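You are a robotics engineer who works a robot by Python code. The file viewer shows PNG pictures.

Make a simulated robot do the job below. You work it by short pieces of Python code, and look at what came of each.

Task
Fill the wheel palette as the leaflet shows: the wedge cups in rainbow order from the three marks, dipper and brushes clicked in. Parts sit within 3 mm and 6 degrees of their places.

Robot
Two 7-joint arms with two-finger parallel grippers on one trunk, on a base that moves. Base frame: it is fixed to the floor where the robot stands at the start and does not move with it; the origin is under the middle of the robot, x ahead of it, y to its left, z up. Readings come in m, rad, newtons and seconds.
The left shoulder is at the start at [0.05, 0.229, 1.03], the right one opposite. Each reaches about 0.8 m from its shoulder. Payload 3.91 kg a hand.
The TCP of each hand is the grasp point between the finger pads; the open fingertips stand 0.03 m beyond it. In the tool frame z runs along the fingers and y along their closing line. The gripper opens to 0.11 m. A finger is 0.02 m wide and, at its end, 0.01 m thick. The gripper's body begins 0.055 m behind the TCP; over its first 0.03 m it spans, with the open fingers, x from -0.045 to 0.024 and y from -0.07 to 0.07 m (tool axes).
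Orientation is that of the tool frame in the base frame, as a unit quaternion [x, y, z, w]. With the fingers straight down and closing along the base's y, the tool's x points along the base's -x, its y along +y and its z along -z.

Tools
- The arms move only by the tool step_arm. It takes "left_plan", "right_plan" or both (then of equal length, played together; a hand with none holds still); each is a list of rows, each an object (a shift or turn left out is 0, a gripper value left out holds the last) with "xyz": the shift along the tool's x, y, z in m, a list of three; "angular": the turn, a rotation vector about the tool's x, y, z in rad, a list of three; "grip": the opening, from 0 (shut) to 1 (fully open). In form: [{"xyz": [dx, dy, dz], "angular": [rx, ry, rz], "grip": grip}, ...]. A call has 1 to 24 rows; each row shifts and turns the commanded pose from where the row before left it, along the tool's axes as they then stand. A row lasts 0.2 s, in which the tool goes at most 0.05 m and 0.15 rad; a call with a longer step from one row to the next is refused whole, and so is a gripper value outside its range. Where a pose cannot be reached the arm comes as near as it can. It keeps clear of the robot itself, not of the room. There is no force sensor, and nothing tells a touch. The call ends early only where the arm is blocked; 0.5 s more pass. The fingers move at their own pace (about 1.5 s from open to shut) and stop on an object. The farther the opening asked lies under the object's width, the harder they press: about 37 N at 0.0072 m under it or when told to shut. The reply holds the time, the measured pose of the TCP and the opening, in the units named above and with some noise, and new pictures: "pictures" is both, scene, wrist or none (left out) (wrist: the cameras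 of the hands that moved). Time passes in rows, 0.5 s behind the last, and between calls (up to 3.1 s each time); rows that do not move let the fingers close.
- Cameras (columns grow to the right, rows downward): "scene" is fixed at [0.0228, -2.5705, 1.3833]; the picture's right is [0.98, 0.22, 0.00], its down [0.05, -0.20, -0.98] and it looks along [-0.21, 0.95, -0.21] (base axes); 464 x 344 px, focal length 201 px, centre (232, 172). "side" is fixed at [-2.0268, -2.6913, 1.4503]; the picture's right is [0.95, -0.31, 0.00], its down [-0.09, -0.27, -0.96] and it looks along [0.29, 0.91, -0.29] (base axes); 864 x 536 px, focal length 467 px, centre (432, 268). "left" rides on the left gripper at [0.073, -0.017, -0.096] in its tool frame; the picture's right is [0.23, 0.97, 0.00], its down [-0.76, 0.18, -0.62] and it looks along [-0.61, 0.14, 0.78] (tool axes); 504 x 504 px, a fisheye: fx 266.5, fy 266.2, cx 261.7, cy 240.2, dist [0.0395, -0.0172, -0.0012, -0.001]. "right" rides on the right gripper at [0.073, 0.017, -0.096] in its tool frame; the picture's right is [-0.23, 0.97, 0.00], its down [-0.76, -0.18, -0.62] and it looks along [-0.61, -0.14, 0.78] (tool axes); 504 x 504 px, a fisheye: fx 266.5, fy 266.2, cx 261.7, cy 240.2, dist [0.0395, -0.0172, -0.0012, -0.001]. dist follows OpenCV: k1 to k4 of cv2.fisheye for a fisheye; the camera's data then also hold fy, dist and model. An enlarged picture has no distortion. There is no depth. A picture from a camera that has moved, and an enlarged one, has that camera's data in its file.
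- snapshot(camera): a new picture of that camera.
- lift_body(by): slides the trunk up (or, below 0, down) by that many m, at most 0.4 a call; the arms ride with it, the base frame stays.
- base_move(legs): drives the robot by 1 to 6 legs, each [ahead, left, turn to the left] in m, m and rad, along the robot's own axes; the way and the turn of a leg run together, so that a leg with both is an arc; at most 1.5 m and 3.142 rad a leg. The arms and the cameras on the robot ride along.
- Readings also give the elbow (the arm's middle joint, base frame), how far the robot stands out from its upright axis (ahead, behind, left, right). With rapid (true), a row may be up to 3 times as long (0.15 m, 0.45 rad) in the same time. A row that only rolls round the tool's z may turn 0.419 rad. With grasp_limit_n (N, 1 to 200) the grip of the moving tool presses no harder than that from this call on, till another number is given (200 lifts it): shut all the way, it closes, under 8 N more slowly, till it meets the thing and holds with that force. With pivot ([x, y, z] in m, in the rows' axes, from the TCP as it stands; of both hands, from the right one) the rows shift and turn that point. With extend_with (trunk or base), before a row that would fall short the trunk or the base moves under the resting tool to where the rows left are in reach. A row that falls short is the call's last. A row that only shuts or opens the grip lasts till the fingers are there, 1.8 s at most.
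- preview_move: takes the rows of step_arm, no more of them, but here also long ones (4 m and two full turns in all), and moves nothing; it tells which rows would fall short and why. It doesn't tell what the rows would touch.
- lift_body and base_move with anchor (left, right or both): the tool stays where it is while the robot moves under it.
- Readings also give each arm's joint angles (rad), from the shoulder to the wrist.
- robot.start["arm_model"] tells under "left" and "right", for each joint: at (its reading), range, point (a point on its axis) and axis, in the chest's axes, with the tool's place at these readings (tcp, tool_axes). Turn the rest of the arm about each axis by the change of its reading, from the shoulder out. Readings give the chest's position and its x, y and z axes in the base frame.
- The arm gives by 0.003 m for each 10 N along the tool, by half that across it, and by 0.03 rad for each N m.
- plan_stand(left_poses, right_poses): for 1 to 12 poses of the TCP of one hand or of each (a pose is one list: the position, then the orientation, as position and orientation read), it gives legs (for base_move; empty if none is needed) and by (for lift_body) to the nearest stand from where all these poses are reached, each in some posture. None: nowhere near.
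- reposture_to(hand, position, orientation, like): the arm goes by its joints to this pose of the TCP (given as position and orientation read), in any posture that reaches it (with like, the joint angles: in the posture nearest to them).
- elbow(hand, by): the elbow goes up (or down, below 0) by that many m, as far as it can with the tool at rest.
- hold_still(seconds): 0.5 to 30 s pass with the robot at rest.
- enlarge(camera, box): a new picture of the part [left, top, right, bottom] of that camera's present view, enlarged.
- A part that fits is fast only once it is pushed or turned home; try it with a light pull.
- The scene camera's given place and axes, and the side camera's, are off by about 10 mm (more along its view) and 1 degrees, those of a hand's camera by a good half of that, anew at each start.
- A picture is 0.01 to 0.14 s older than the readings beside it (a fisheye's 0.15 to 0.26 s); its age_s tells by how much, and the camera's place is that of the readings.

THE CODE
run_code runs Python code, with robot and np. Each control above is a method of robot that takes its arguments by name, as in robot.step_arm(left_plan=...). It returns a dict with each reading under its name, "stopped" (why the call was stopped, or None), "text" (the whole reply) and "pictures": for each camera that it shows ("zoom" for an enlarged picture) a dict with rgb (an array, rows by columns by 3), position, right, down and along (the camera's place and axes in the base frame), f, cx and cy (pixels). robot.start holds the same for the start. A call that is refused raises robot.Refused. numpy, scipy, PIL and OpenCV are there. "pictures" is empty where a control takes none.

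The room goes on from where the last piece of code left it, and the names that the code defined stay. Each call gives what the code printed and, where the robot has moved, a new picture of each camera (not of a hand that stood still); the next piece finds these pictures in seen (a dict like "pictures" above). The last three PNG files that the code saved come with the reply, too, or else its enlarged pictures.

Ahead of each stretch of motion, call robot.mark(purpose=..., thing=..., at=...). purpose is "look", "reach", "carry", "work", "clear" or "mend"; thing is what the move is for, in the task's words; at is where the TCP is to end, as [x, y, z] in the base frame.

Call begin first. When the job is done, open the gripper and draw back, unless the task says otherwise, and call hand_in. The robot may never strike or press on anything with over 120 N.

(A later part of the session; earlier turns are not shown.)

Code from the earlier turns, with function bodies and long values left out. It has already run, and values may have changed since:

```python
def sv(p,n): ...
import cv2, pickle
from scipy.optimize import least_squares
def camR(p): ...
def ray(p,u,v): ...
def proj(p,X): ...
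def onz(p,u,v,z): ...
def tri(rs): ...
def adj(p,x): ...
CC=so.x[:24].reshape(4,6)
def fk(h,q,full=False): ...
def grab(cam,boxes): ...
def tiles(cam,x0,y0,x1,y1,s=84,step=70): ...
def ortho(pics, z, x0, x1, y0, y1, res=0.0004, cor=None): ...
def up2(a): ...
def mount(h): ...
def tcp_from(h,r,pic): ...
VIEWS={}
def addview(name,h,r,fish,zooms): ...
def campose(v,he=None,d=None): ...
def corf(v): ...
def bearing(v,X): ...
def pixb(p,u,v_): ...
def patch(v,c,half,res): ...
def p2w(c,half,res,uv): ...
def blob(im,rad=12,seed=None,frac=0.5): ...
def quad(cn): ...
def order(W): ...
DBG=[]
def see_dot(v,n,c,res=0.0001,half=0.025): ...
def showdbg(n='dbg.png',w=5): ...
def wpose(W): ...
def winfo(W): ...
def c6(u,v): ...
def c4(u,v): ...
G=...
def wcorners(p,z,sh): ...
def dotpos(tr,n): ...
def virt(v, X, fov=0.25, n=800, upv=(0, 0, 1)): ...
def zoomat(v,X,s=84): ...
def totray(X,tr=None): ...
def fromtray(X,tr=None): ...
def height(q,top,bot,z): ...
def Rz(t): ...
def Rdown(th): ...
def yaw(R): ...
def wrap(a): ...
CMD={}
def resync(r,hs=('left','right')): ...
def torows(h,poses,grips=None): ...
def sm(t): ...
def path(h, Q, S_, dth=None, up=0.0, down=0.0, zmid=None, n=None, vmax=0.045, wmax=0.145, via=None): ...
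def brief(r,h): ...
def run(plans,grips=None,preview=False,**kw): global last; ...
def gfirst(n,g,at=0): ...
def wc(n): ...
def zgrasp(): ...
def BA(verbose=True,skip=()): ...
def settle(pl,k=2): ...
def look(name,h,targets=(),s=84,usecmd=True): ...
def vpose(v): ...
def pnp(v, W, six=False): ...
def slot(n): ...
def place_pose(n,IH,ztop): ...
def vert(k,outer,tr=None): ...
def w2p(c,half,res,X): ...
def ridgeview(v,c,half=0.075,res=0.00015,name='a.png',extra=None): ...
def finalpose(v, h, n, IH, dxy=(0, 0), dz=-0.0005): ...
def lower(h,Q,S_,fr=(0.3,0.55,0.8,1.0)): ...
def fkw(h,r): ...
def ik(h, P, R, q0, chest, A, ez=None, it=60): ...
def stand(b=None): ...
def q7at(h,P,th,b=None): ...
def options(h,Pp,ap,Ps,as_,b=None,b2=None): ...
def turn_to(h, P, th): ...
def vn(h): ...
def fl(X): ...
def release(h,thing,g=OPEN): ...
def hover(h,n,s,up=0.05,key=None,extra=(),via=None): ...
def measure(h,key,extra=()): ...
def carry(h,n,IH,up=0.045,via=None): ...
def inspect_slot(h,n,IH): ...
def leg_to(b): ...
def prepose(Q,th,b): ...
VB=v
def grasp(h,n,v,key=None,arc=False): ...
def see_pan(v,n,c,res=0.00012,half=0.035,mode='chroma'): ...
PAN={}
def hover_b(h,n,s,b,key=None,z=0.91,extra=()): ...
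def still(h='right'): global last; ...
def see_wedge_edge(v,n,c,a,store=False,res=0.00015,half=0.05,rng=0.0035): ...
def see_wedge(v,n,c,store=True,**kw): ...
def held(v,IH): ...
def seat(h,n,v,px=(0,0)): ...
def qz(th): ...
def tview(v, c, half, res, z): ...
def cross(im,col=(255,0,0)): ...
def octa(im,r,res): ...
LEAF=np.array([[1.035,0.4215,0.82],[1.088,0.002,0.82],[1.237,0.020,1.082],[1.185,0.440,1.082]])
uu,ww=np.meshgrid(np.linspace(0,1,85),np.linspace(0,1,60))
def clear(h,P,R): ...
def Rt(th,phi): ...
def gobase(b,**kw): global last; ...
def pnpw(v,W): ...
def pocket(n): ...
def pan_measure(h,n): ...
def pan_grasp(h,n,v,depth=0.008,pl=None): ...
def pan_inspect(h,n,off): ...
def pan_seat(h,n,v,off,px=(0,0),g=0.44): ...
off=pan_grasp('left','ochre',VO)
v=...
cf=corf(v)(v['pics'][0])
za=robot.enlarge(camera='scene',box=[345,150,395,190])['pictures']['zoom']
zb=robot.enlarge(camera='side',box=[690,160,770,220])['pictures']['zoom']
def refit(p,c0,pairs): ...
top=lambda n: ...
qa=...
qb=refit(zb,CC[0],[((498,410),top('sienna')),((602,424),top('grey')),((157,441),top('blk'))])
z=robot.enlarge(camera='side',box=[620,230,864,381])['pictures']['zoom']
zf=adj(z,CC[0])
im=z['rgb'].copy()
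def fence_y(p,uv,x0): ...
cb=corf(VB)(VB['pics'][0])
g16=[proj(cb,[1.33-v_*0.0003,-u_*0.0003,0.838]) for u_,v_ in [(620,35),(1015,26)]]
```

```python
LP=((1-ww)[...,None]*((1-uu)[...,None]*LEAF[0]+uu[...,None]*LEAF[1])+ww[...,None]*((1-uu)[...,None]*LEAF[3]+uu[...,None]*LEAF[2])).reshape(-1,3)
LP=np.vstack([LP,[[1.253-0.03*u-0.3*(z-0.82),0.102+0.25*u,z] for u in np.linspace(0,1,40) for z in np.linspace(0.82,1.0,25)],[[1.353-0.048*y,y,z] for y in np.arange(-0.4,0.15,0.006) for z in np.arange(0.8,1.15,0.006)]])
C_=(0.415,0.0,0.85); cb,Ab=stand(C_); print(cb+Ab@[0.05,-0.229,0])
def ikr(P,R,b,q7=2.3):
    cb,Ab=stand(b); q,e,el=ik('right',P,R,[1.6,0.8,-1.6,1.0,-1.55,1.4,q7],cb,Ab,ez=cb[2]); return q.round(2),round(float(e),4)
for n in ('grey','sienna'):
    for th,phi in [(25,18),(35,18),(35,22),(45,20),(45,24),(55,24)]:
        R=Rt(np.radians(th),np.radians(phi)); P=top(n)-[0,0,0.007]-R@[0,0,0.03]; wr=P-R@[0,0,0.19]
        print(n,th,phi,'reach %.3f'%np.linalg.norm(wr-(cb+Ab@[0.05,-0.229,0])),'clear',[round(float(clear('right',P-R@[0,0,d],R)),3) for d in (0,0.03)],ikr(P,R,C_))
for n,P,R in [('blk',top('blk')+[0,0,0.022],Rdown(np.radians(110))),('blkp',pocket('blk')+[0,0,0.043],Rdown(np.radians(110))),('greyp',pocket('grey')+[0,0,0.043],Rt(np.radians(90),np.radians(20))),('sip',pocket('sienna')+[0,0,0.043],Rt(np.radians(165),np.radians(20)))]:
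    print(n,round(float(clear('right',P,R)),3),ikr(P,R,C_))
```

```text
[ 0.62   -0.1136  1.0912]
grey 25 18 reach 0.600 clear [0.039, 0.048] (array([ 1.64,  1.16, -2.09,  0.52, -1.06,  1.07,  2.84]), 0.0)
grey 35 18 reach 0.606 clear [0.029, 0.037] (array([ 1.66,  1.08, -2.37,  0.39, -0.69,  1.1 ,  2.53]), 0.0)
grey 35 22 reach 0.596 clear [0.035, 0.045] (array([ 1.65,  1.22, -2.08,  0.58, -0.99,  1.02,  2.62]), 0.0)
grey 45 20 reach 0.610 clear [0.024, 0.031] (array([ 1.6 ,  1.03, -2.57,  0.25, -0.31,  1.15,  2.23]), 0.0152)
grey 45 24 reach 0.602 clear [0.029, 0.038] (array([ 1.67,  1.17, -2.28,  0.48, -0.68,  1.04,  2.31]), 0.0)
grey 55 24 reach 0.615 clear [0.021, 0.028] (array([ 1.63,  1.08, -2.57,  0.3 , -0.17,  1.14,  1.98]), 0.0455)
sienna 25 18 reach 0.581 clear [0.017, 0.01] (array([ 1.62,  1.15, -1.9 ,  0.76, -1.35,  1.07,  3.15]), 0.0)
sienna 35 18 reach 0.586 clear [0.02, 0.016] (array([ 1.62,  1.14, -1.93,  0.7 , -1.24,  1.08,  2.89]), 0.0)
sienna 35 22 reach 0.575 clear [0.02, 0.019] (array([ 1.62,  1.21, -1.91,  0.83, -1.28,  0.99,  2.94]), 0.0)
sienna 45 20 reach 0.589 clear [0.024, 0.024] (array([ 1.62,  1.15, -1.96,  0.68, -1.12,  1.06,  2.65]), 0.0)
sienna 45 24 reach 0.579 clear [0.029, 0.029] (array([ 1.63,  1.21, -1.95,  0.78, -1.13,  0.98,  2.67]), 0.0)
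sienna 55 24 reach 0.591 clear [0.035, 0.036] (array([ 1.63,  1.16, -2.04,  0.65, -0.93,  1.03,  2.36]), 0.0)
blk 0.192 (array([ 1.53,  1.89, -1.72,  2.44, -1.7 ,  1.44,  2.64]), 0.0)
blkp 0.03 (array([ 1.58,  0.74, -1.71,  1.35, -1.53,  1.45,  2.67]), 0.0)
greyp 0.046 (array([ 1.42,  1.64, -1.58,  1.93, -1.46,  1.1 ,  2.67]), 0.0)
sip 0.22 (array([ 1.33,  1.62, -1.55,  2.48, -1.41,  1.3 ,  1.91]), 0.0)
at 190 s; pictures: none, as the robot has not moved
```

```python
C_=(0.417,-0.02,0.87)
ch,A=stand(); Ql=ch+A@[0.40,0.35,0]; Ql[2]=1.0
Qp,tp=prepose(top('blk')+[0,0,0.075],np.radians(110),C_); print(Qp,np.degrees(tp),np.degrees(yaw(CMD['right'][1])),leg_to(C_))
pl=path('left',Ql,Rdown(np.radians(20)),up=0.06,n=9); pr=path('right',Qp,Rdown(tp),n=9)
r=run({'left':pl,'right':pr},preview=True)
if 'every row' in r['text']:
    robot.mark(purpose='reach',thing='black pan',at=fl(top('blk')+[0,0,0.022]))
    run({'left':pl,'right':pr}); gobase(C_); v=pan_measure('right','blk'); showdbg()
```

```text
[ 0.4738 -0.21    0.9135] 32.552375493198255 72.02064432243029 [-0.07292931130216611, -0.2673165345363361, 1.3517160454919397]
9 rows every row is in reach
left t 191.8 P [0.9537 0.3606 1.0002] err mm [ 1.6 -0.1  0.2] rot mrad [1.3 4.3 0.6] w 0.0483 
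   q [2.1, 1.241, -1.874, 1.906, 1.798, -1.705, 1.487] elb [0.8115, 0.6238, 1.1415] chest [0.4351, 0.2371, 1.0906] stop None
right t 191.8 P [ 0.4734 -0.2099  0.9115] err mm [-0.4  0.1 -2. ] rot mrad [-0.2 -6.3 -0.6] w 0.0552 
   q [1.408, 1.859, -1.382, 2.461, -1.517, 1.55, 2.698] elb [0.1738, -0.2247, 1.1075] chest [0.4351, 0.2371, 1.0906] stop None
base [0.4149, -0.0232, 1.0917] [0.4163, -0.0197, 0.866] None R [0.8586, -0.0834, 0.9138] L [0.4073, 0.5099, 1.0009] t 195.5
blk (array([ 0.8595, -0.0796,  0.8385]), np.float64(0.0329640625441739), 0.4405562427490395) shift [-1.  -0.1  0. ]
at 195 s; pictures: scene, right, left, side, dbg.png
```

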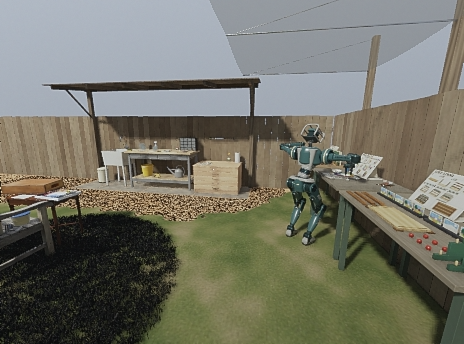

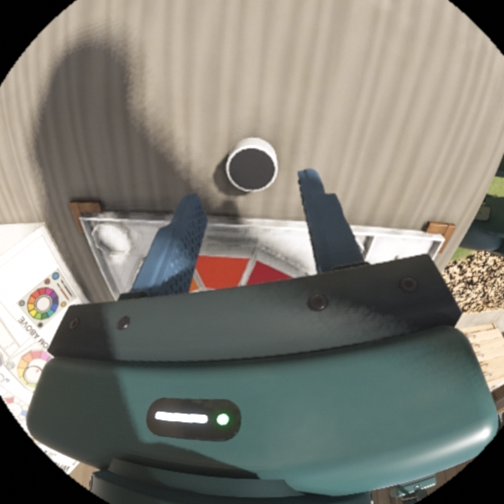

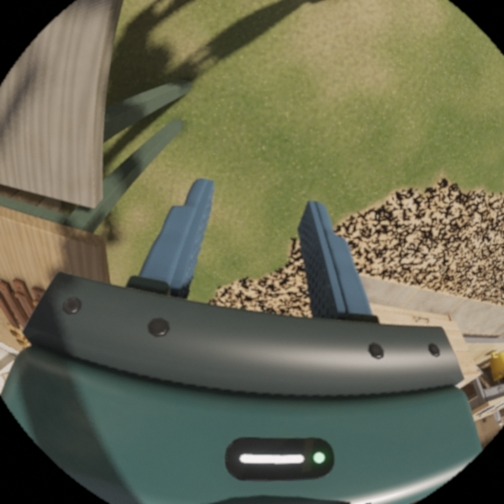

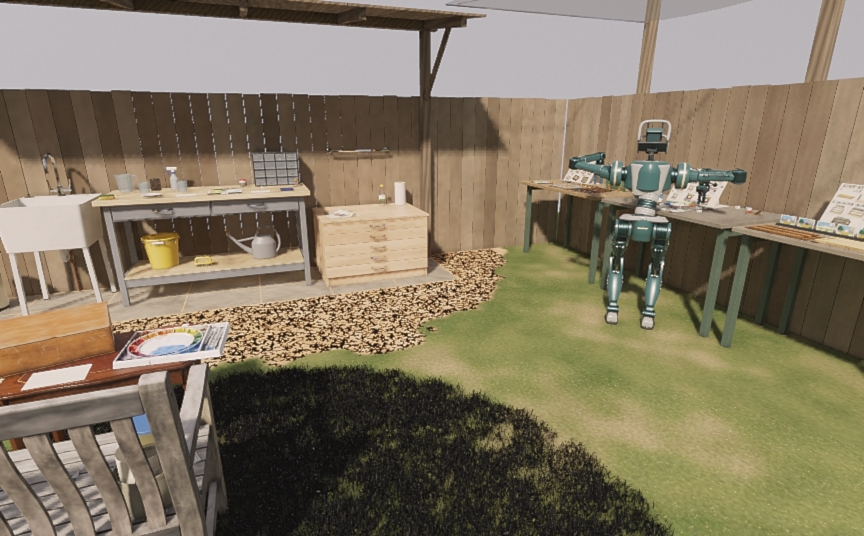

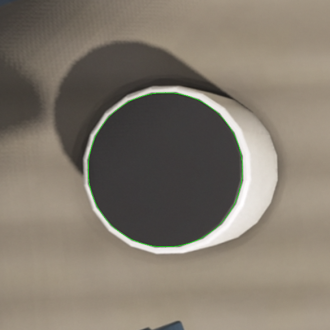

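```python
off=pan_grasp('right','blk',v); DBG.clear()
if off is not None:
    cl={t:round(float(clear('right',pocket('blk')+[0,0,0.043],Rdown(np.radians(t)))),3) for t in (100,105,110,120,130,140)}; print(cl)
    R_=Rdown(np.radians(105)); Q=pocket('blk')+[0,0,0.0205+0.024]-R_@off
    pl=path('right',Q,R_,up=0.05,down=0.025); r=run({'right':pl},preview=True); print([round(float(clear('right',*p)),3) for p in pl])
    if 'every row' in r['text']:
        robot.mark(purpose='carry',thing='black pan',at=fl(Q-[0,0,0.024]))
        run({'right':pl}); still(); v=pan_inspect('right','blk',off)
```

```text
right t 196.7 P [ 0.86   -0.0785  0.86  ] err mm [ 0.9  1.3 -1. ] rot mrad [ 3.6 -0.1  0. ] w 0.0552 
   q [1.293, 1.819, -1.51, 2.443, -1.688, 1.381, 2.728] elb [0.8189, -0.3704, 1.1038] chest [0.4154, -0.0232, 1.0917] stop None
right t 198.0 P [ 0.8601 -0.0784  0.8599] err mm [ 1.   1.4 -1.1] rot mrad [ 3.6 -0.1  0. ] w 0.0346 
   q [1.293, 1.819, -1.51, 2.442, -1.689, 1.381, 2.728] elb [0.8202, -0.3721, 1.1079] chest [0.4154, -0.0232, 1.0917] stop None
in hand [0.0008 0.0001 0.0212] (np.float64(0.032779221746278085), 0.4870468696558987)
{100: 0.03, 105: 0.03, 110: 0.03, 120: 0.031, 130: 0.033, 140: 0.036}
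11 rows every row is in reach
[0.196, 0.19, 0.169, 0.151, 0.133, 0.117, 0.1, 0.083, 0.066, 0.05, 0.041]
right t 200.7 P [0.9819 0.2338 0.8878] err mm [ 0.6  0.4 -0.1] rot mrad [0.  0.  3.6] w 0.0346 
   q [1.447, 0.689, -1.4, 1.271, -1.688, 1.628, 2.744] elb [0.9217, -0.06, 1.062] chest [0.4151, -0.0252, 1.0898] stop None
held (array([0.9819, 0.2327, 0.8663]), np.float64(0.03274848328120889), 0.4470151569349383) [0.0008 0.0001 0.0212]
at 201 s; pictures: scene, right, side, b.png, a.png
```

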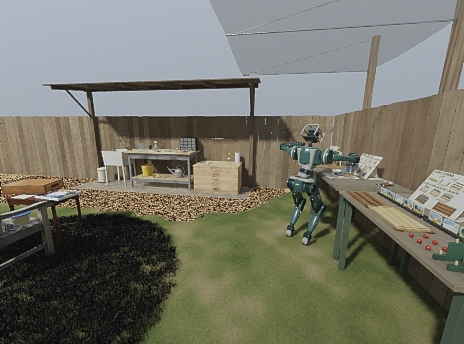

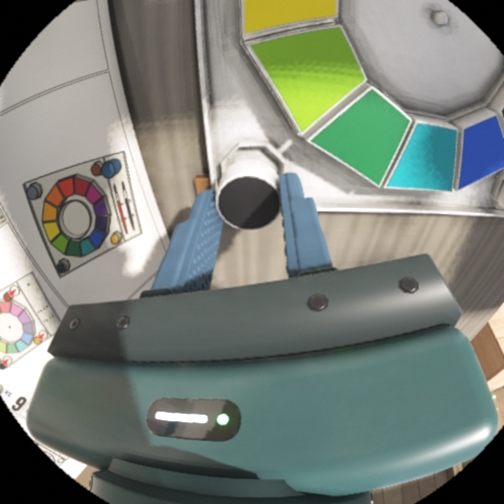

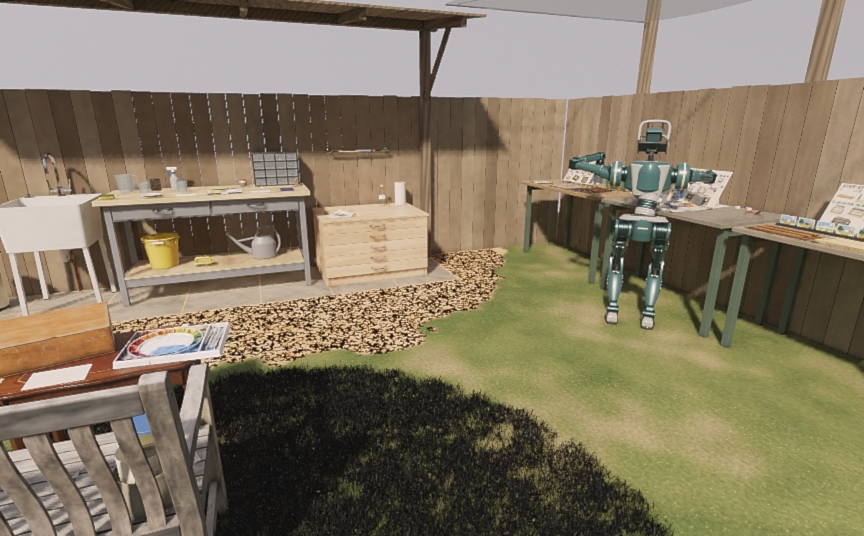

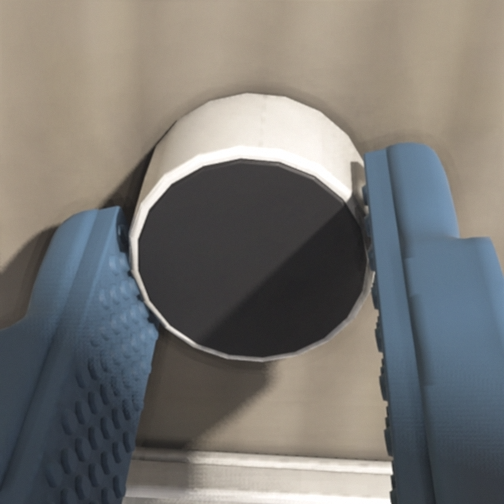

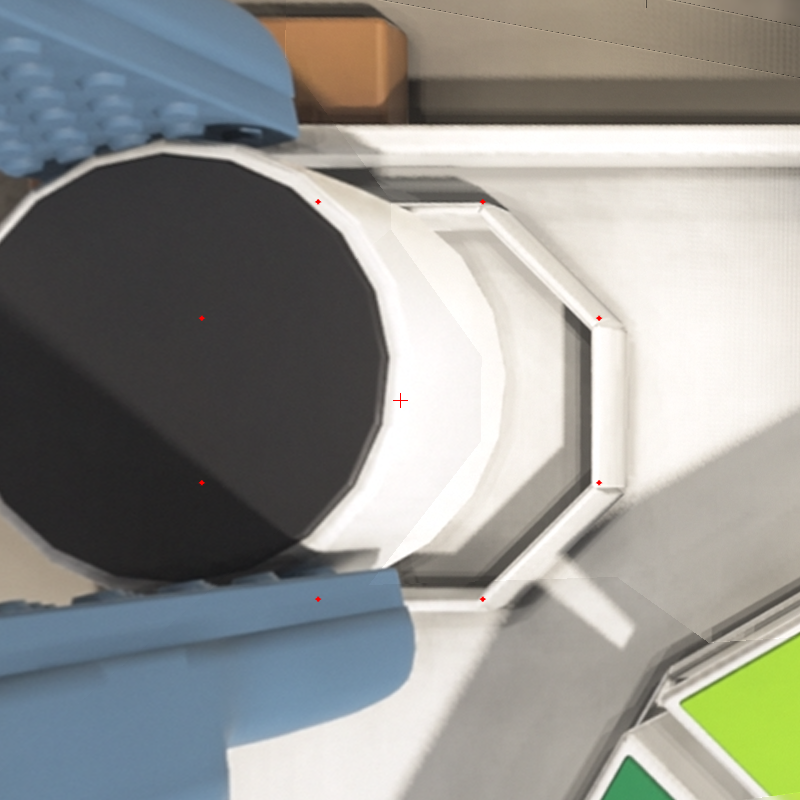

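```python
if pan_seat('right','blk',v,off,(0,5.5)):
    PG_=np.radians(23); RG=Rt(np.radians(33),PG_); QG=top('grey')-[0,0,0.007]-RG@[0,0,0.03]; Qh=QG-RG@[0,0,0.032]
    P0=CMD['right'][0]
    pl=path('right',Qh,RG,via=[P0+[-0.012,-0.003,0.05],[0.975,0.05,0.92],[1.06,-0.11,0.925],Qh-RG@[0,0,0.025]])
    sav=CMD['right']; pre=[(P0+[0,0,0.018],sav[1])]; CMD['right']=pre[-1]
    pl=pre+path('right',Qh,RG,via=[P0+[-0.012,-0.003,0.05],[0.975,0.05,0.92],[1.06,-0.11,0.925],Qh-RG@[0,0,0.025]]); CMD['right']=sav
    print(np.array([np.r_[p,np.degrees(yaw(R_)),clear('right',p,R_),ikr(p,R_,None)[0][6]] for p,R_ in pl]))
    r=run({'right':pl+[(QG,RG)]},preview=True)
```

```text
step mm [ -1.   -0.1 -24.7]
right t 202.4 P [0.9802 0.2352 0.8633] err mm [-0.2  1.8  0.2] rot mrad [0.  0.  2.5] w 0.0346 
   q [1.407, 0.688, -1.41, 1.269, -1.707, 1.585, 2.744] elb [0.9223, -0.0596, 1.0517] chest [0.4149, -0.0254, 1.0899] stop None
top 0.8421 slip [0. 0. 0.] 0.03270875818754833
right t 203.0 P [0.9814 0.2341 0.8615] err mm [ 1.   0.7 -1.6] rot mrad [0.  0.  2.5] w 0.0488 
   q [1.405, 0.688, -1.412, 1.271, -1.709, 1.583, 2.745] elb [0.9221, -0.0627, 1.0545] chest [0.4151, -0.0252, 1.0897] stop None
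[[  0.9804   0.2334   0.8811 105.0616   0.0387   2.76  ]
 [  0.9726   0.2314   0.9022 102.4029   0.0564   2.84  ]
 [  0.9696   0.1975   0.9144  97.1565   0.0692   2.98  ]
 [  0.9711   0.1566   0.9159  92.3012   0.0728   3.07  ]
 [  0.9726   0.1156   0.9175  87.421    0.0765   3.15  ]
 [  0.9741   0.0746   0.9191  82.5169   0.0804   3.2   ]
 [  0.9829   0.0351   0.9205  77.5372   0.0781   3.22  ]
 [  1.0022  -0.0012   0.9216  72.6028   0.0665   3.19  ]
 [  1.0214  -0.0374   0.9227  67.6691   0.0699   3.16  ]
 [  1.0407  -0.0737   0.9239  62.7506   0.0932   3.12  ]
 [  1.0624  -0.1081   0.9246  57.7489   0.1094   3.07  ]
 [  1.1017  -0.1186   0.922   52.8167   0.0927   3.05  ]
 [  1.1419  -0.1268   0.9192  48.0431   0.0871   3.02  ]
 [  1.182   -0.135    0.9164  43.3477   0.0793   2.98  ]
 [  1.2221  -0.1432   0.9135  38.7416   0.0788   2.91  ]
 [  1.2512  -0.1467   0.9035  34.8175   0.0534   2.86  ]
 [  1.2571  -0.1434   0.8886  33.       0.0492   2.87  ]]
18 rows right hand would fall short: row 6 (row 6: joint 6, 7 at its end (1 is at the shoulder); short by 0.041 m and 0.087 rad; another posture of the arm reaches the last pose; with extend_with the robot looks for a place from which the rows are in reach)
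at 203 s; pictures: scene, right, side, b.png
```

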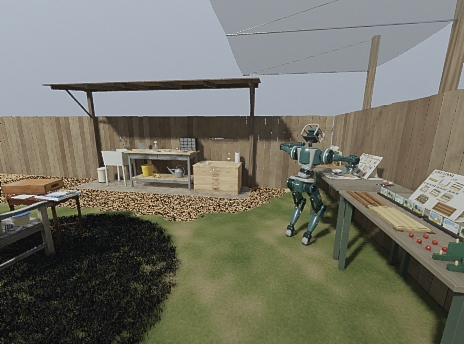

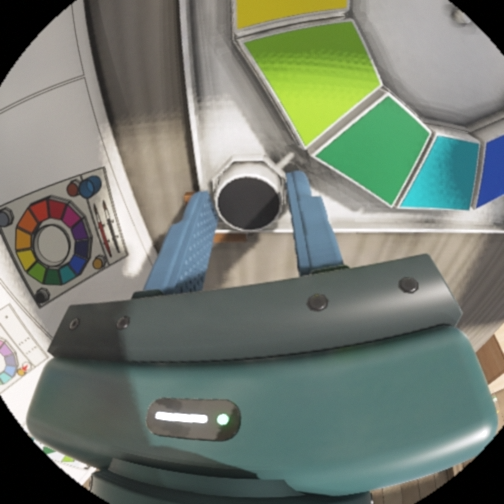

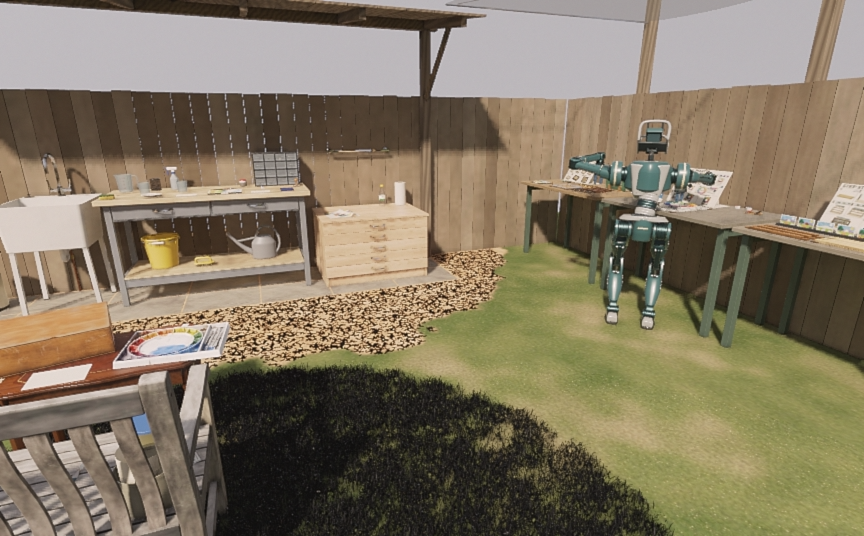

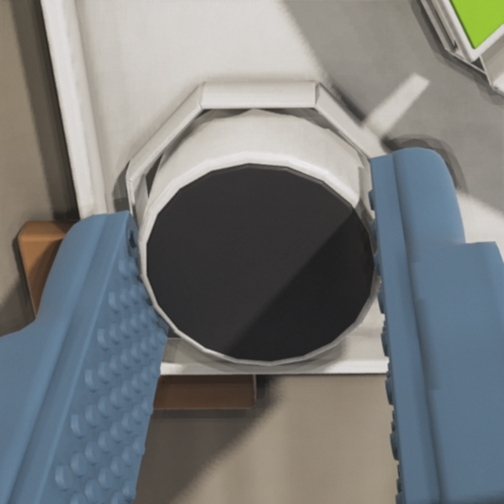

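```python
def tiltof(R): return np.arccos(-R[2,2])
def follow(pl,h='right'):
    # keep joint 7 running evenly between its end values
    qs=[ikr(p,R,None)[0][6] for p,R in (pl[0],pl[-1])]; out=[]
    for i,(p,R) in enumerate(pl):
        t=qs[0]+(qs[1]-qs[0])*i/(len(pl)-1)
        if 0<i<len(pl)-1:
            for _ in range(4):
                cb,Ab=stand(); q=ik('right',p,R,[1.6,0.8,-1.6,1.0,-1.55,1.4,t],cb,Ab,ez=cb[2])[0]; R=Rz(q[6]-t)@R
        out.append((p,R))
    return out
def steps(h,pl):
    rows=torows(h,pl); return max(np.linalg.norm(r['xyz']) for r in rows),max(np.linalg.norm(r['angular']) for r in rows)
pl2=follow(pl); print(np.array([np.r_[p,np.degrees(yaw(R_)),clear('right',p,R_)] for p,R_ in pl2]),steps('right',pl2))
r=run({'right':pl2+[(QG,RG)]},preview=True)
if 'every row' in r['text'] and steps('right',pl2)[1]<0.15 and min(clear('right',*p) for p in pl2)>0.03:
    robot.mark(purpose='reach',thing='grey pan',at=fl(QG))
    run({'right':pl2},{'right':gfirst(len(pl2),0.5,3)}); still(); v=pan_measure('right','grey'); showdbg()
```

```text
[[  0.9804   0.2334   0.8811 105.0616   0.0387]
 [  0.9726   0.2314   0.9022 106.7046   0.0561]
 [  0.9696   0.1975   0.9144 108.684    0.0683]
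 [  0.9711   0.1566   0.9159 108.6453   0.0723]
 [  0.9726   0.1156   0.9175 107.2603   0.0763]
 [  0.9741   0.0746   0.9191 104.5746   0.0803]
 [  0.9829   0.0351   0.9205  99.5887   0.0779]
 [  1.0022  -0.0012   0.9216  92.5047   0.0666]
 [  1.0214  -0.0374   0.9227  85.0457   0.0601]
 [  1.0407  -0.0737   0.9239  77.3823   0.0826]
 [  1.0624  -0.1081   0.9246  69.5731   0.1114]
 [  1.1017  -0.1186   0.922   62.7979   0.1002]
 [  1.1419  -0.1268   0.9192  56.0601   0.0911]
 [  1.182   -0.135    0.9164  48.9526   0.0847]
 [  1.2221  -0.1432   0.9135  41.1701   0.077 ]
 [  1.2512  -0.1467   0.9035  34.6631   0.0536]
 [  1.2571  -0.1434   0.8886  33.       0.0492]] (np.float64(0.04105228190356968), np.float64(0.1399664300108562))
18 rows every row is in reach
right t 206.9 P [ 1.2566 -0.1432  0.8868] err mm [-0.5  0.2 -1.8] rot mrad [ 5.2  2.  -3.7] w 0.0546 
   q [1.307, 1.354, -1.325, 0.822, -1.497, 1.136, 2.876] elb [0.9049, -0.2635, 1.075] chest [0.4161, -0.0235, 1.0947] stop None
grey (array([ 1.2794, -0.129 ,  0.8385]), np.float64(0.03322761951739107), 0.574094995490313) shift [2.  1.2 0. ]
at 207 s; pictures: scene, right, side, dbg.png
```

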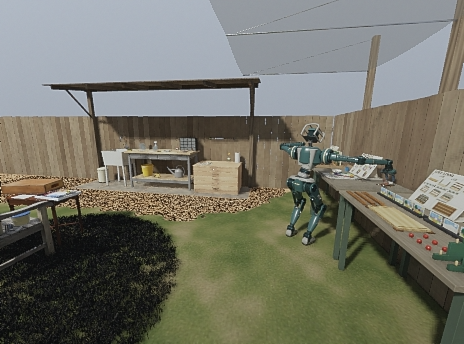

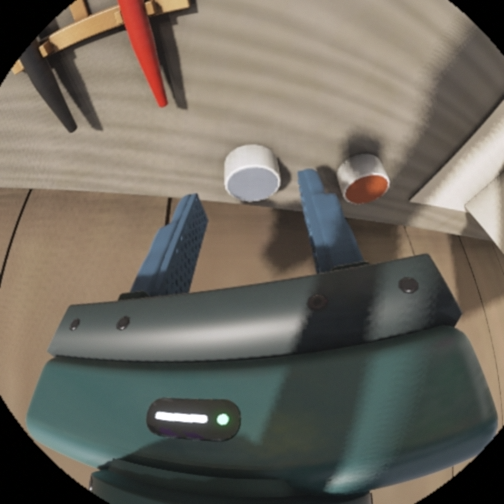

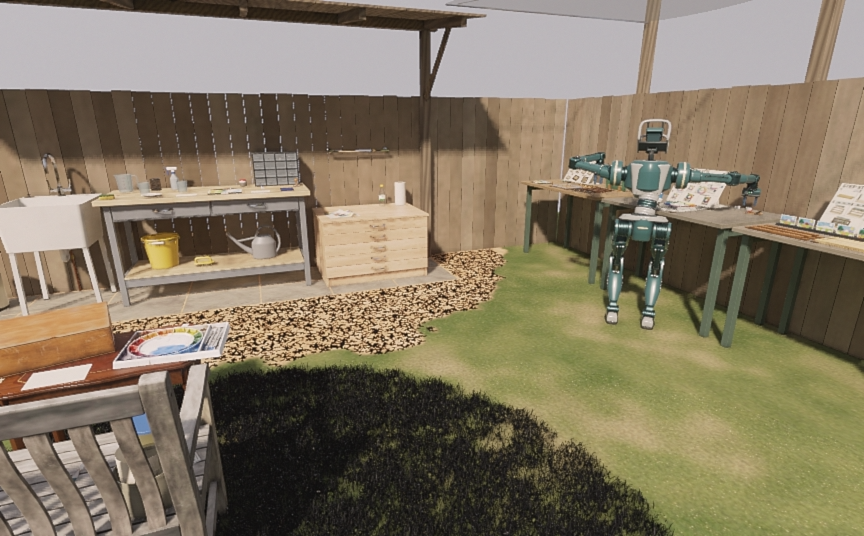

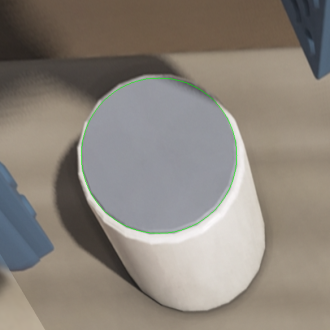

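```python
VBR2=v; cf=corf(v)(v['pics'][0])
for uv in [(65,115),(160,90),(40,60),(135,30)]: zoomat(v,onz(cf,*uv,0.835),90)
def sized(v,m,ref=0.0329):
    o,_=campose(v); return o+(m[0]-o)*ref/m[1]
m=see_pan(v,'grey',v['pan'],mode='edge'); v['pan']=sized(v,m); print(v['pan']); DBG.clear()
off=pan_grasp('right','grey',v,depth=0.007); showdbg()
if off is not None:
    v2=list(VIEWS.values())[-1]; P,R=vpose(v2); m=see_pan(v2,'grey',P+R@off,mode='edge'); print('sized',R.T@(sized(v2,m)-P),sized(v2,m)); DBG.clear()
    R_=Rt(np.radians(92),PG_); Q=pocket('grey')+[0,0,0.0205+0.024]-R_@off; P0,R0=CMD['right']
    sav=CMD['right']; pre=[(P0-R0@[0,0,0.014],R0)]; CMD['right']=pre[-1]
    pl=pre+path('right',Q,R_,via=[P0-R0@[0,0,0.06],[1.07,-0.10,0.925]],down=0.025,wmax=0.11); CMD['right']=sav; pl=follow(pl)
    print(np.array([np.r_[p,np.degrees(yaw(R1_)),clear('right',p,R1_)] for p,R1_ in pl]),steps('right',pl)); r=run({'right':pl},preview=True)
```

```text
[ 1.2782 -0.1295  0.8396]
right t 208.4 P [ 1.2684 -0.1363  0.8594] err mm [ 0.  -0.2 -1.8] rot mrad [ 1.2 -0.7 -5.2] w 0.0546 
   q [1.264, 1.267, -1.323, 0.686, -1.459, 1.089, 2.808] elb [0.9151, -0.2408, 1.0649] chest [0.4162, -0.0235, 1.0947] stop None
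right t 209.8 P [ 1.2683 -0.1361  0.8594] err mm [-0.1  0.  -1.8] rot mrad [ 2.7 -0.3 -2.9] w 0.0349 
   q [1.264, 1.269, -1.323, 0.688, -1.461, 1.087, 2.81] elb [0.9151, -0.2408, 1.0649] chest [0.4162, -0.0234, 1.0947] stop None
in hand [-0.0019  0.0002  0.0227] (np.float64(0.03275523276314602), 0.7707096933053492)
sized [-0.0023  0.0001  0.0233] [ 1.2777 -0.1302  0.8393]
[[ 1.2638 -0.1391  0.8741 32.9286  0.0425]
 [ 1.2576 -0.1432  0.8915 35.2879  0.0468]
 [ 1.2405 -0.1462  0.9155 39.6231  0.0603]
 [ 1.2081 -0.1378  0.9183 46.2851  0.0873]
 [ 1.1748 -0.1287  0.9199 52.3952  0.0897]
 [ 1.1415 -0.1196  0.9216 58.0686  0.0834]
 [ 1.1082 -0.1104  0.9232 63.4783  0.0905]
 [ 1.0756 -0.1002  0.9244 68.7853  0.0963]
 [ 1.0519 -0.0769  0.9219 74.6556  0.079 ]
 [ 1.0306 -0.0498  0.9183 80.7648  0.0587]
 [ 1.0094 -0.0228  0.9147 86.9462  0.0598]
 [ 0.9938 -0.0029  0.9031 91.4744  0.0638]
 [ 0.9929 -0.0017  0.8869 92.      0.0564]] (np.float64(0.034571762791839794), np.float64(0.1162738568352288))
13 rows every row is in reach
at 210 s; pictures: scene, right, side, b.png, dbg.png
```

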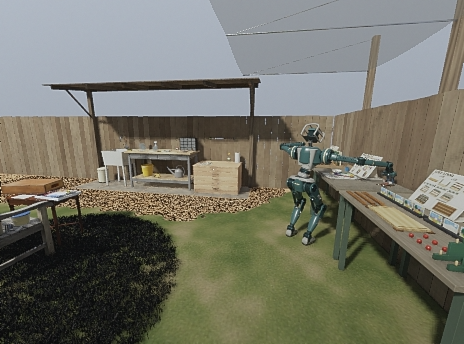

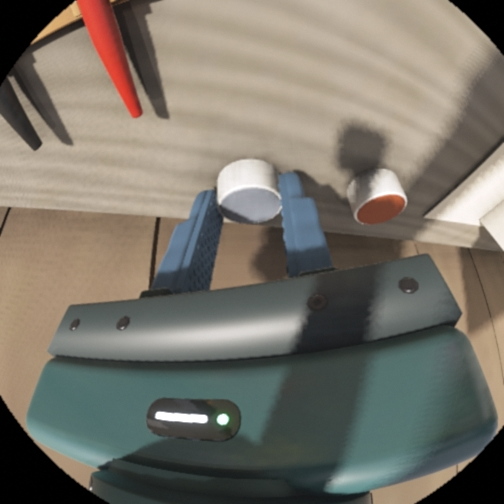

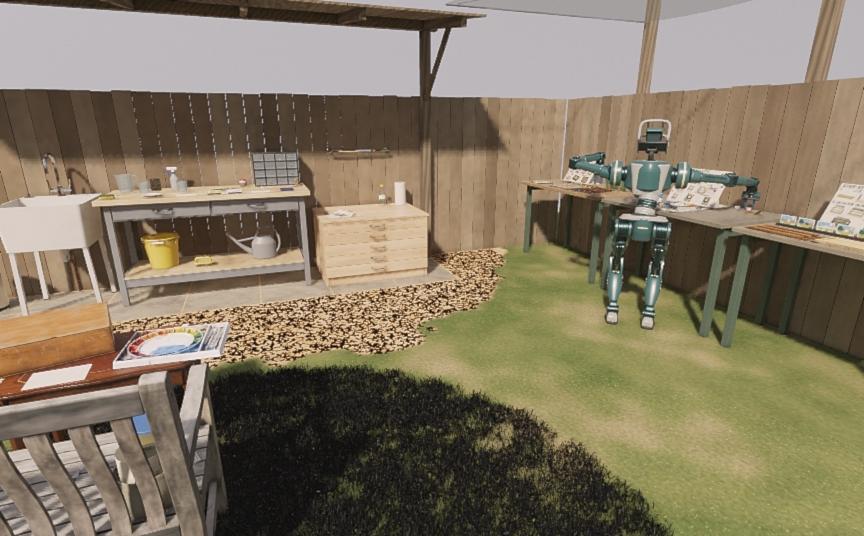

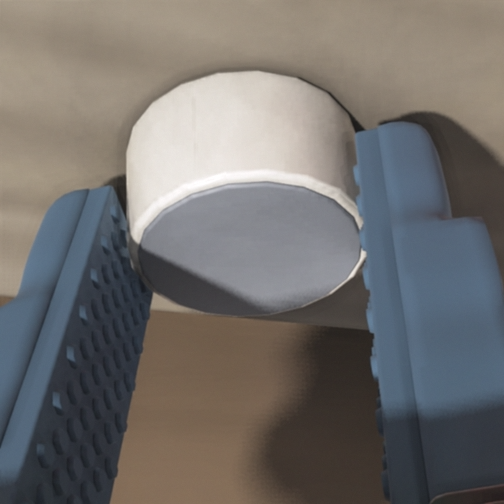

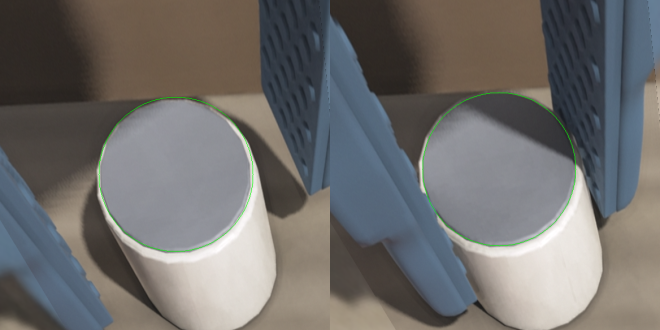

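```python
robot.mark(purpose='carry',thing='grey pan',at=fl(Q-[0,0,0.024]))
run({'right':pl}); still(); v=pan_inspect('right','grey',off)
m=see_pan(v,'grey',v['pan'],mode='edge'); showdbg(); print(m,sized(v,m),pocket('grey'))
```

```text
right t 212.9 P [ 0.9936 -0.0021  0.8857] err mm [ 0.7 -0.4 -1.2] rot mrad [-0.   2.1 -2.7] w 0.0349 
   q [1.258, 1.662, -1.367, 1.936, -1.386, 1.105, 2.627] elb [0.8547, -0.3384, 1.0952] chest [0.4147, -0.0241, 1.0879] stop None
held (array([0.9925, 0.0089, 0.8661]), np.float64(0.03278233125198469), 0.613165028195283) [-0.002   0.0004  0.0227]
(array([0.9925, 0.0089, 0.8661]), np.float64(0.032766457495386134), 0.5842036722777237) [0.9926 0.0094 0.8657] [0.9923 0.0089 0.8223]
at 213 s; pictures: scene, right, side, a.png, dbg.png
```

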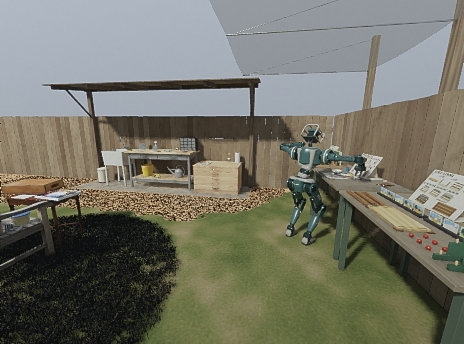

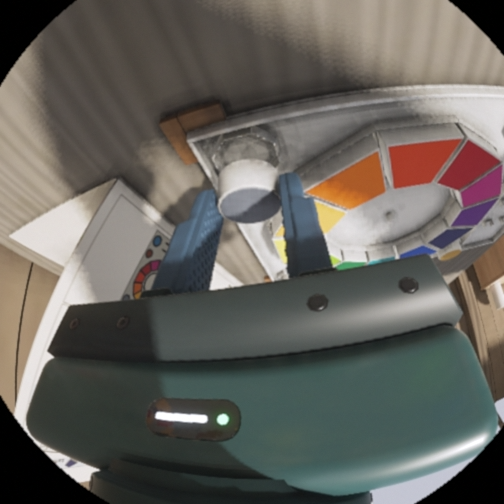

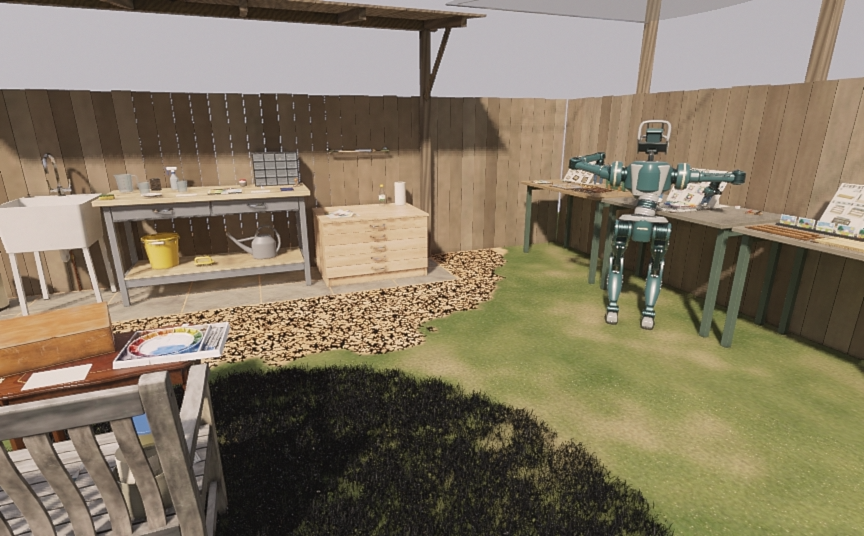

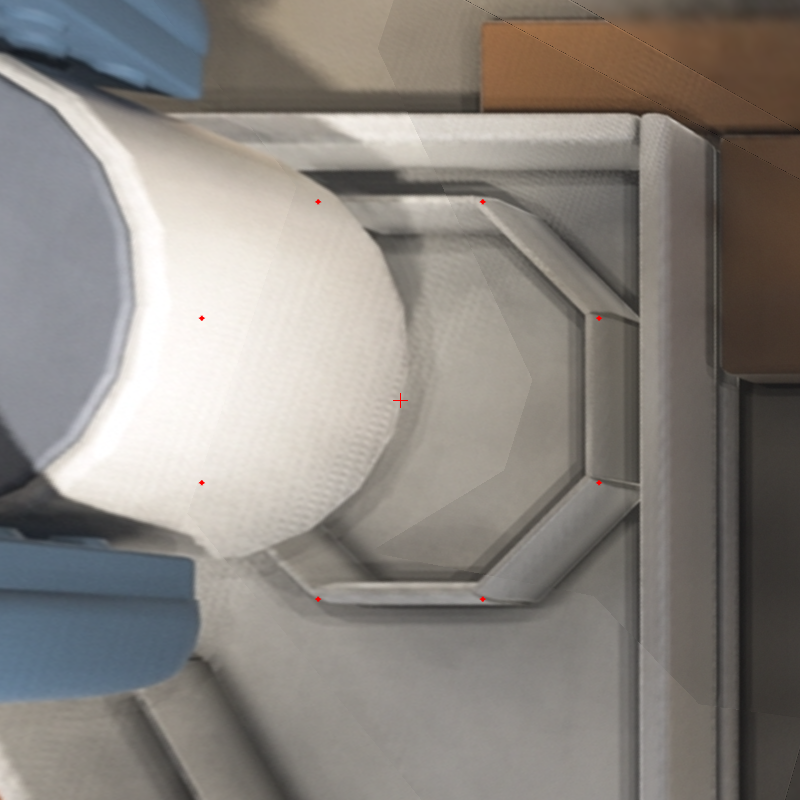

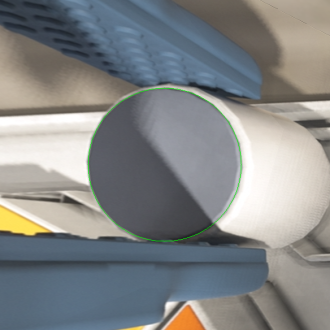

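```python
if pan_seat('right','grey',v,off,(-5,-6)):
    PS_=np.radians(24); RG=Rt(np.radians(50),PS_); QG=top('sienna')-[0,0,0.007]-RG@[0,0,0.03]; Qh=QG-RG@[0,0,0.032]
    P0,R0=CMD['right']; sav=CMD['right']; pre=[(P0+[0,-0.002,0.018],R0)]; CMD['right']=pre[-1]
    pl=pre+path('right',Qh,RG,via=[P0+[0,-0.015,0.05],[1.07,-0.09,0.92],[1.19,-0.095,0.915],Qh-RG@[0,0,0.018]],wmax=0.11); CMD['right']=sav; pl=follow(pl)
    print(np.array([np.r_[p,np.degrees(yaw(R_)),clear('right',p,R_)] for p,R_ in pl]),steps('right',pl),clear('right',QG,RG))
    r=run({'right':pl+[(QG,RG)]},preview=True)
```

```text
step mm [  0.5   0.5 -24.5]
right t 214.5 P [ 0.9926 -0.0002  0.864 ] err mm [-0.9  1.   1.8] rot mrad [ 2.8 -1.1 -3.3] w 0.0349 
   q [1.216, 1.649, -1.4, 1.925, -1.405, 1.033, 2.615] elb [0.8585, -0.3352, 1.0934] chest [0.4144, -0.0243, 1.0879] stop None
top 0.8439 slip [-0.1  0.2  0. ] 0.032853412144976925
right t 215.1 P [ 0.9902 -0.0018  0.8631] err mm [-3.3 -0.6  0.9] rot mrad [ 3.   1.4 -1.3] w 0.0478 
   q [1.215, 1.651, -1.401, 1.932, -1.405, 1.031, 2.618] elb [0.8585, -0.3352, 1.0934] chest [0.4153, -0.0234, 1.0876] stop None
[[ 0.9935 -0.0032  0.8802 92.0006  0.0528]
 [ 0.9935 -0.011   0.8993 91.5421  0.0632]
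 [ 1.0117 -0.0338  0.9141 86.9714  0.0602]
 [ 1.0386 -0.0597  0.9168 80.7921  0.0617]
 [ 1.0659 -0.085   0.9194 74.7543  0.0824]
 [ 1.1023 -0.0913  0.9187 69.8913  0.0778]
 [ 1.1396 -0.0929  0.9171 65.1571  0.0625]
 [ 1.177  -0.0944  0.9155 59.9891  0.0592]
 [ 1.2125 -0.0857  0.9102 55.2003  0.0432]
 [ 1.2376 -0.0743  0.9007 51.2776  0.0325]
 [ 1.2433 -0.0693  0.8882 50.      0.0324]] (np.float64(0.03742188565185424), np.float64(0.10786388349034366)) 0.03244436834479246
12 rows every row is in reach
at 215 s; pictures: scene, right, side, b.png
```

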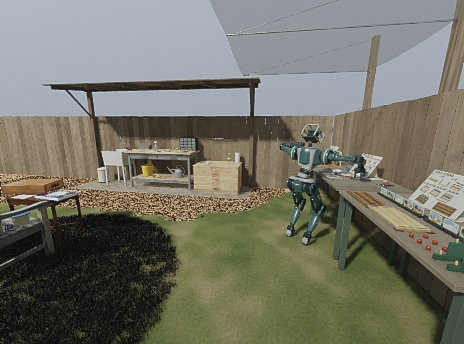

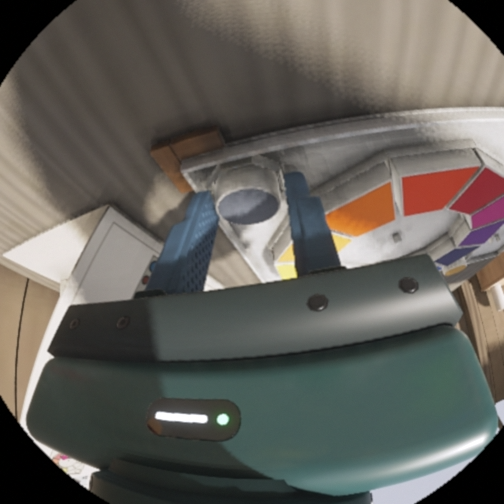

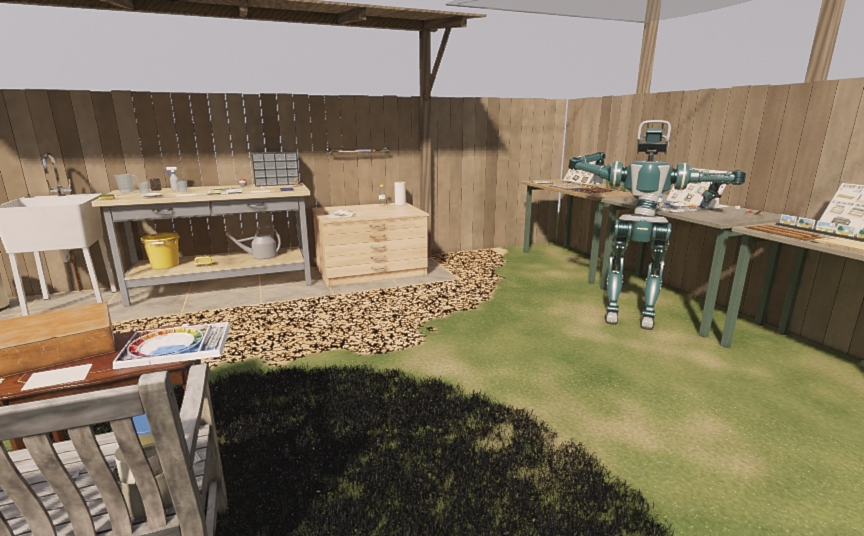

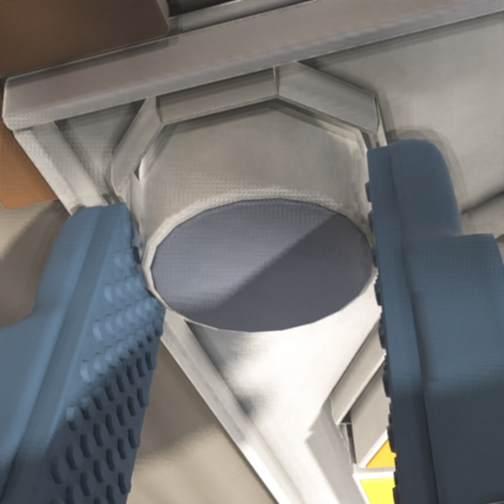

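```python
robot.mark(purpose='reach',thing='sienna pan',at=fl(QG))
run({'right':pl},{'right':gfirst(len(pl),0.5,3)}); still(); v=pan_measure('right','sienna')
if v is not None:
    m=see_pan(v,'sienna',v['pan']); v['pan']=(sized(v,m,0.03275)+v['pan'])/2; print(v['pan'])
    off=pan_grasp('right','sienna',v,depth=0.007)
showdbg()
if v is not None and off is not None:
    R_=Rt(np.radians(165),PS_); Q=pocket('sienna')+[0,0,0.0205+0.024]-R_@off; P0,R0=CMD['right']
    sav=CMD['right']; pre=[(P0-R0@[0,0,0.014],R0)]; CMD['right']=pre[-1]
    pl=pre+path('right',Q,R_,via=[P0-R0@[0,0,0.055],[1.17,-0.10,0.92],[1.0,-0.08,0.92]],down=0.025,wmax=0.135); CMD['right']=sav
    print(np.array([np.r_[p,np.degrees(yaw(R1_)),clear('right',p,R1_),ikr(p,R1_,None)[0][[3,6]]] for p,R1_ in pl]),steps('right',pl)); r=run({'right':pl},preview=True)
```

```text
right t 217.8 P [ 1.2434 -0.0687  0.8877] err mm [ 0.1  0.6 -0.5] rot mrad [ 1.1 -0.5 -2.9] w 0.0546 
   q [1.319, 1.272, -1.311, 0.855, -1.452, 1.155, 2.672] elb [0.9135, -0.239, 1.0736] chest [0.4152, -0.0234, 1.0938] stop None
sienna (array([ 1.2605, -0.0489,  0.8385]), np.float64(0.03257194483271507), 0.5580881293223143) shift [1.1 1.1 0. ]
[ 1.2608 -0.0487  0.8382]
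right t 219.3 P [ 1.253  -0.0581  0.8575] err mm [ 0.2 -0.1 -1.9] rot mrad [ 1.8 -1.9 -3.5] w 0.0546 
   q [1.272, 1.189, -1.309, 0.733, -1.424, 1.105, 2.613] elb [0.917, -0.2173, 1.0593] chest [0.4152, -0.0234, 1.0938] stop None
right t 220.7 P [ 1.253  -0.0579  0.8575] err mm [ 0.2  0.1 -1.9] rot mrad [ 1.8 -1.9 -3.5] w 0.035 
   q [1.272, 1.189, -1.311, 0.733, -1.424, 1.105, 2.613] elb [0.917, -0.2173, 1.0593] chest [0.4152, -0.0234, 1.0938] stop None
in hand [-0.0036 -0.0002  0.0233] (np.float64(0.032919293310679554), 0.8525613029678567)
[[  1.2492  -0.0624   0.8722  50.0251   0.0317   0.78     2.6   ]
 [  1.2446  -0.0678   0.8881  53.8917   0.0331   0.8      2.54  ]
 [  1.2301  -0.0779   0.9097  60.9219   0.0393   0.87     2.44  ]
 [  1.2015  -0.0885   0.9152  67.952    0.0644   1.03     2.38  ]
 [  1.1719  -0.0977   0.9192  74.9822   0.0703   1.17     2.31  ]
 [  1.1408  -0.0966   0.92    82.0124   0.0785   1.3      2.25  ]
 [  1.1094  -0.0929   0.92    89.0426   0.078    1.43     2.2   ]
 [  1.078   -0.0892   0.92    96.0727   0.069    1.54     2.14  ]
 [  1.0466  -0.0855   0.92   103.1029   0.0687   1.65     2.08  ]
 [  1.0152  -0.0818   0.92   110.1331   0.083    1.76     2.03  ]
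 [  0.9845  -0.0747   0.9194 117.1633   0.1009   1.86     1.98  ]
 [  0.9546  -0.0645   0.9183 124.1934   0.1198   1.95     1.95  ]
 [  0.9246  -0.0544   0.9171 131.2236   0.1427   2.04     1.92  ]
 [  0.8947  -0.0442   0.916  138.2538   0.163    2.12     1.9   ]
 [  0.8648  -0.034    0.9148 145.284    0.1883   2.21     1.88  ]
 [  0.8349  -0.0238   0.9137 152.3141   0.2067   2.28     1.88  ]
 [  0.8049  -0.0136   0.9125 159.3443   0.2156   2.35     1.88  ]
 [  0.7823  -0.0059   0.9028 164.6666   0.2209   2.4      1.88  ]
 [  0.7809  -0.0055   0.8866 165.       0.2136   2.4      1.87  ]] (np.float64(0.031633262299826326), np.float64(0.12269968417758666))
19 rows every row is in reach
at 221 s; pictures: scene, right, side, b.png, dbg.png
```

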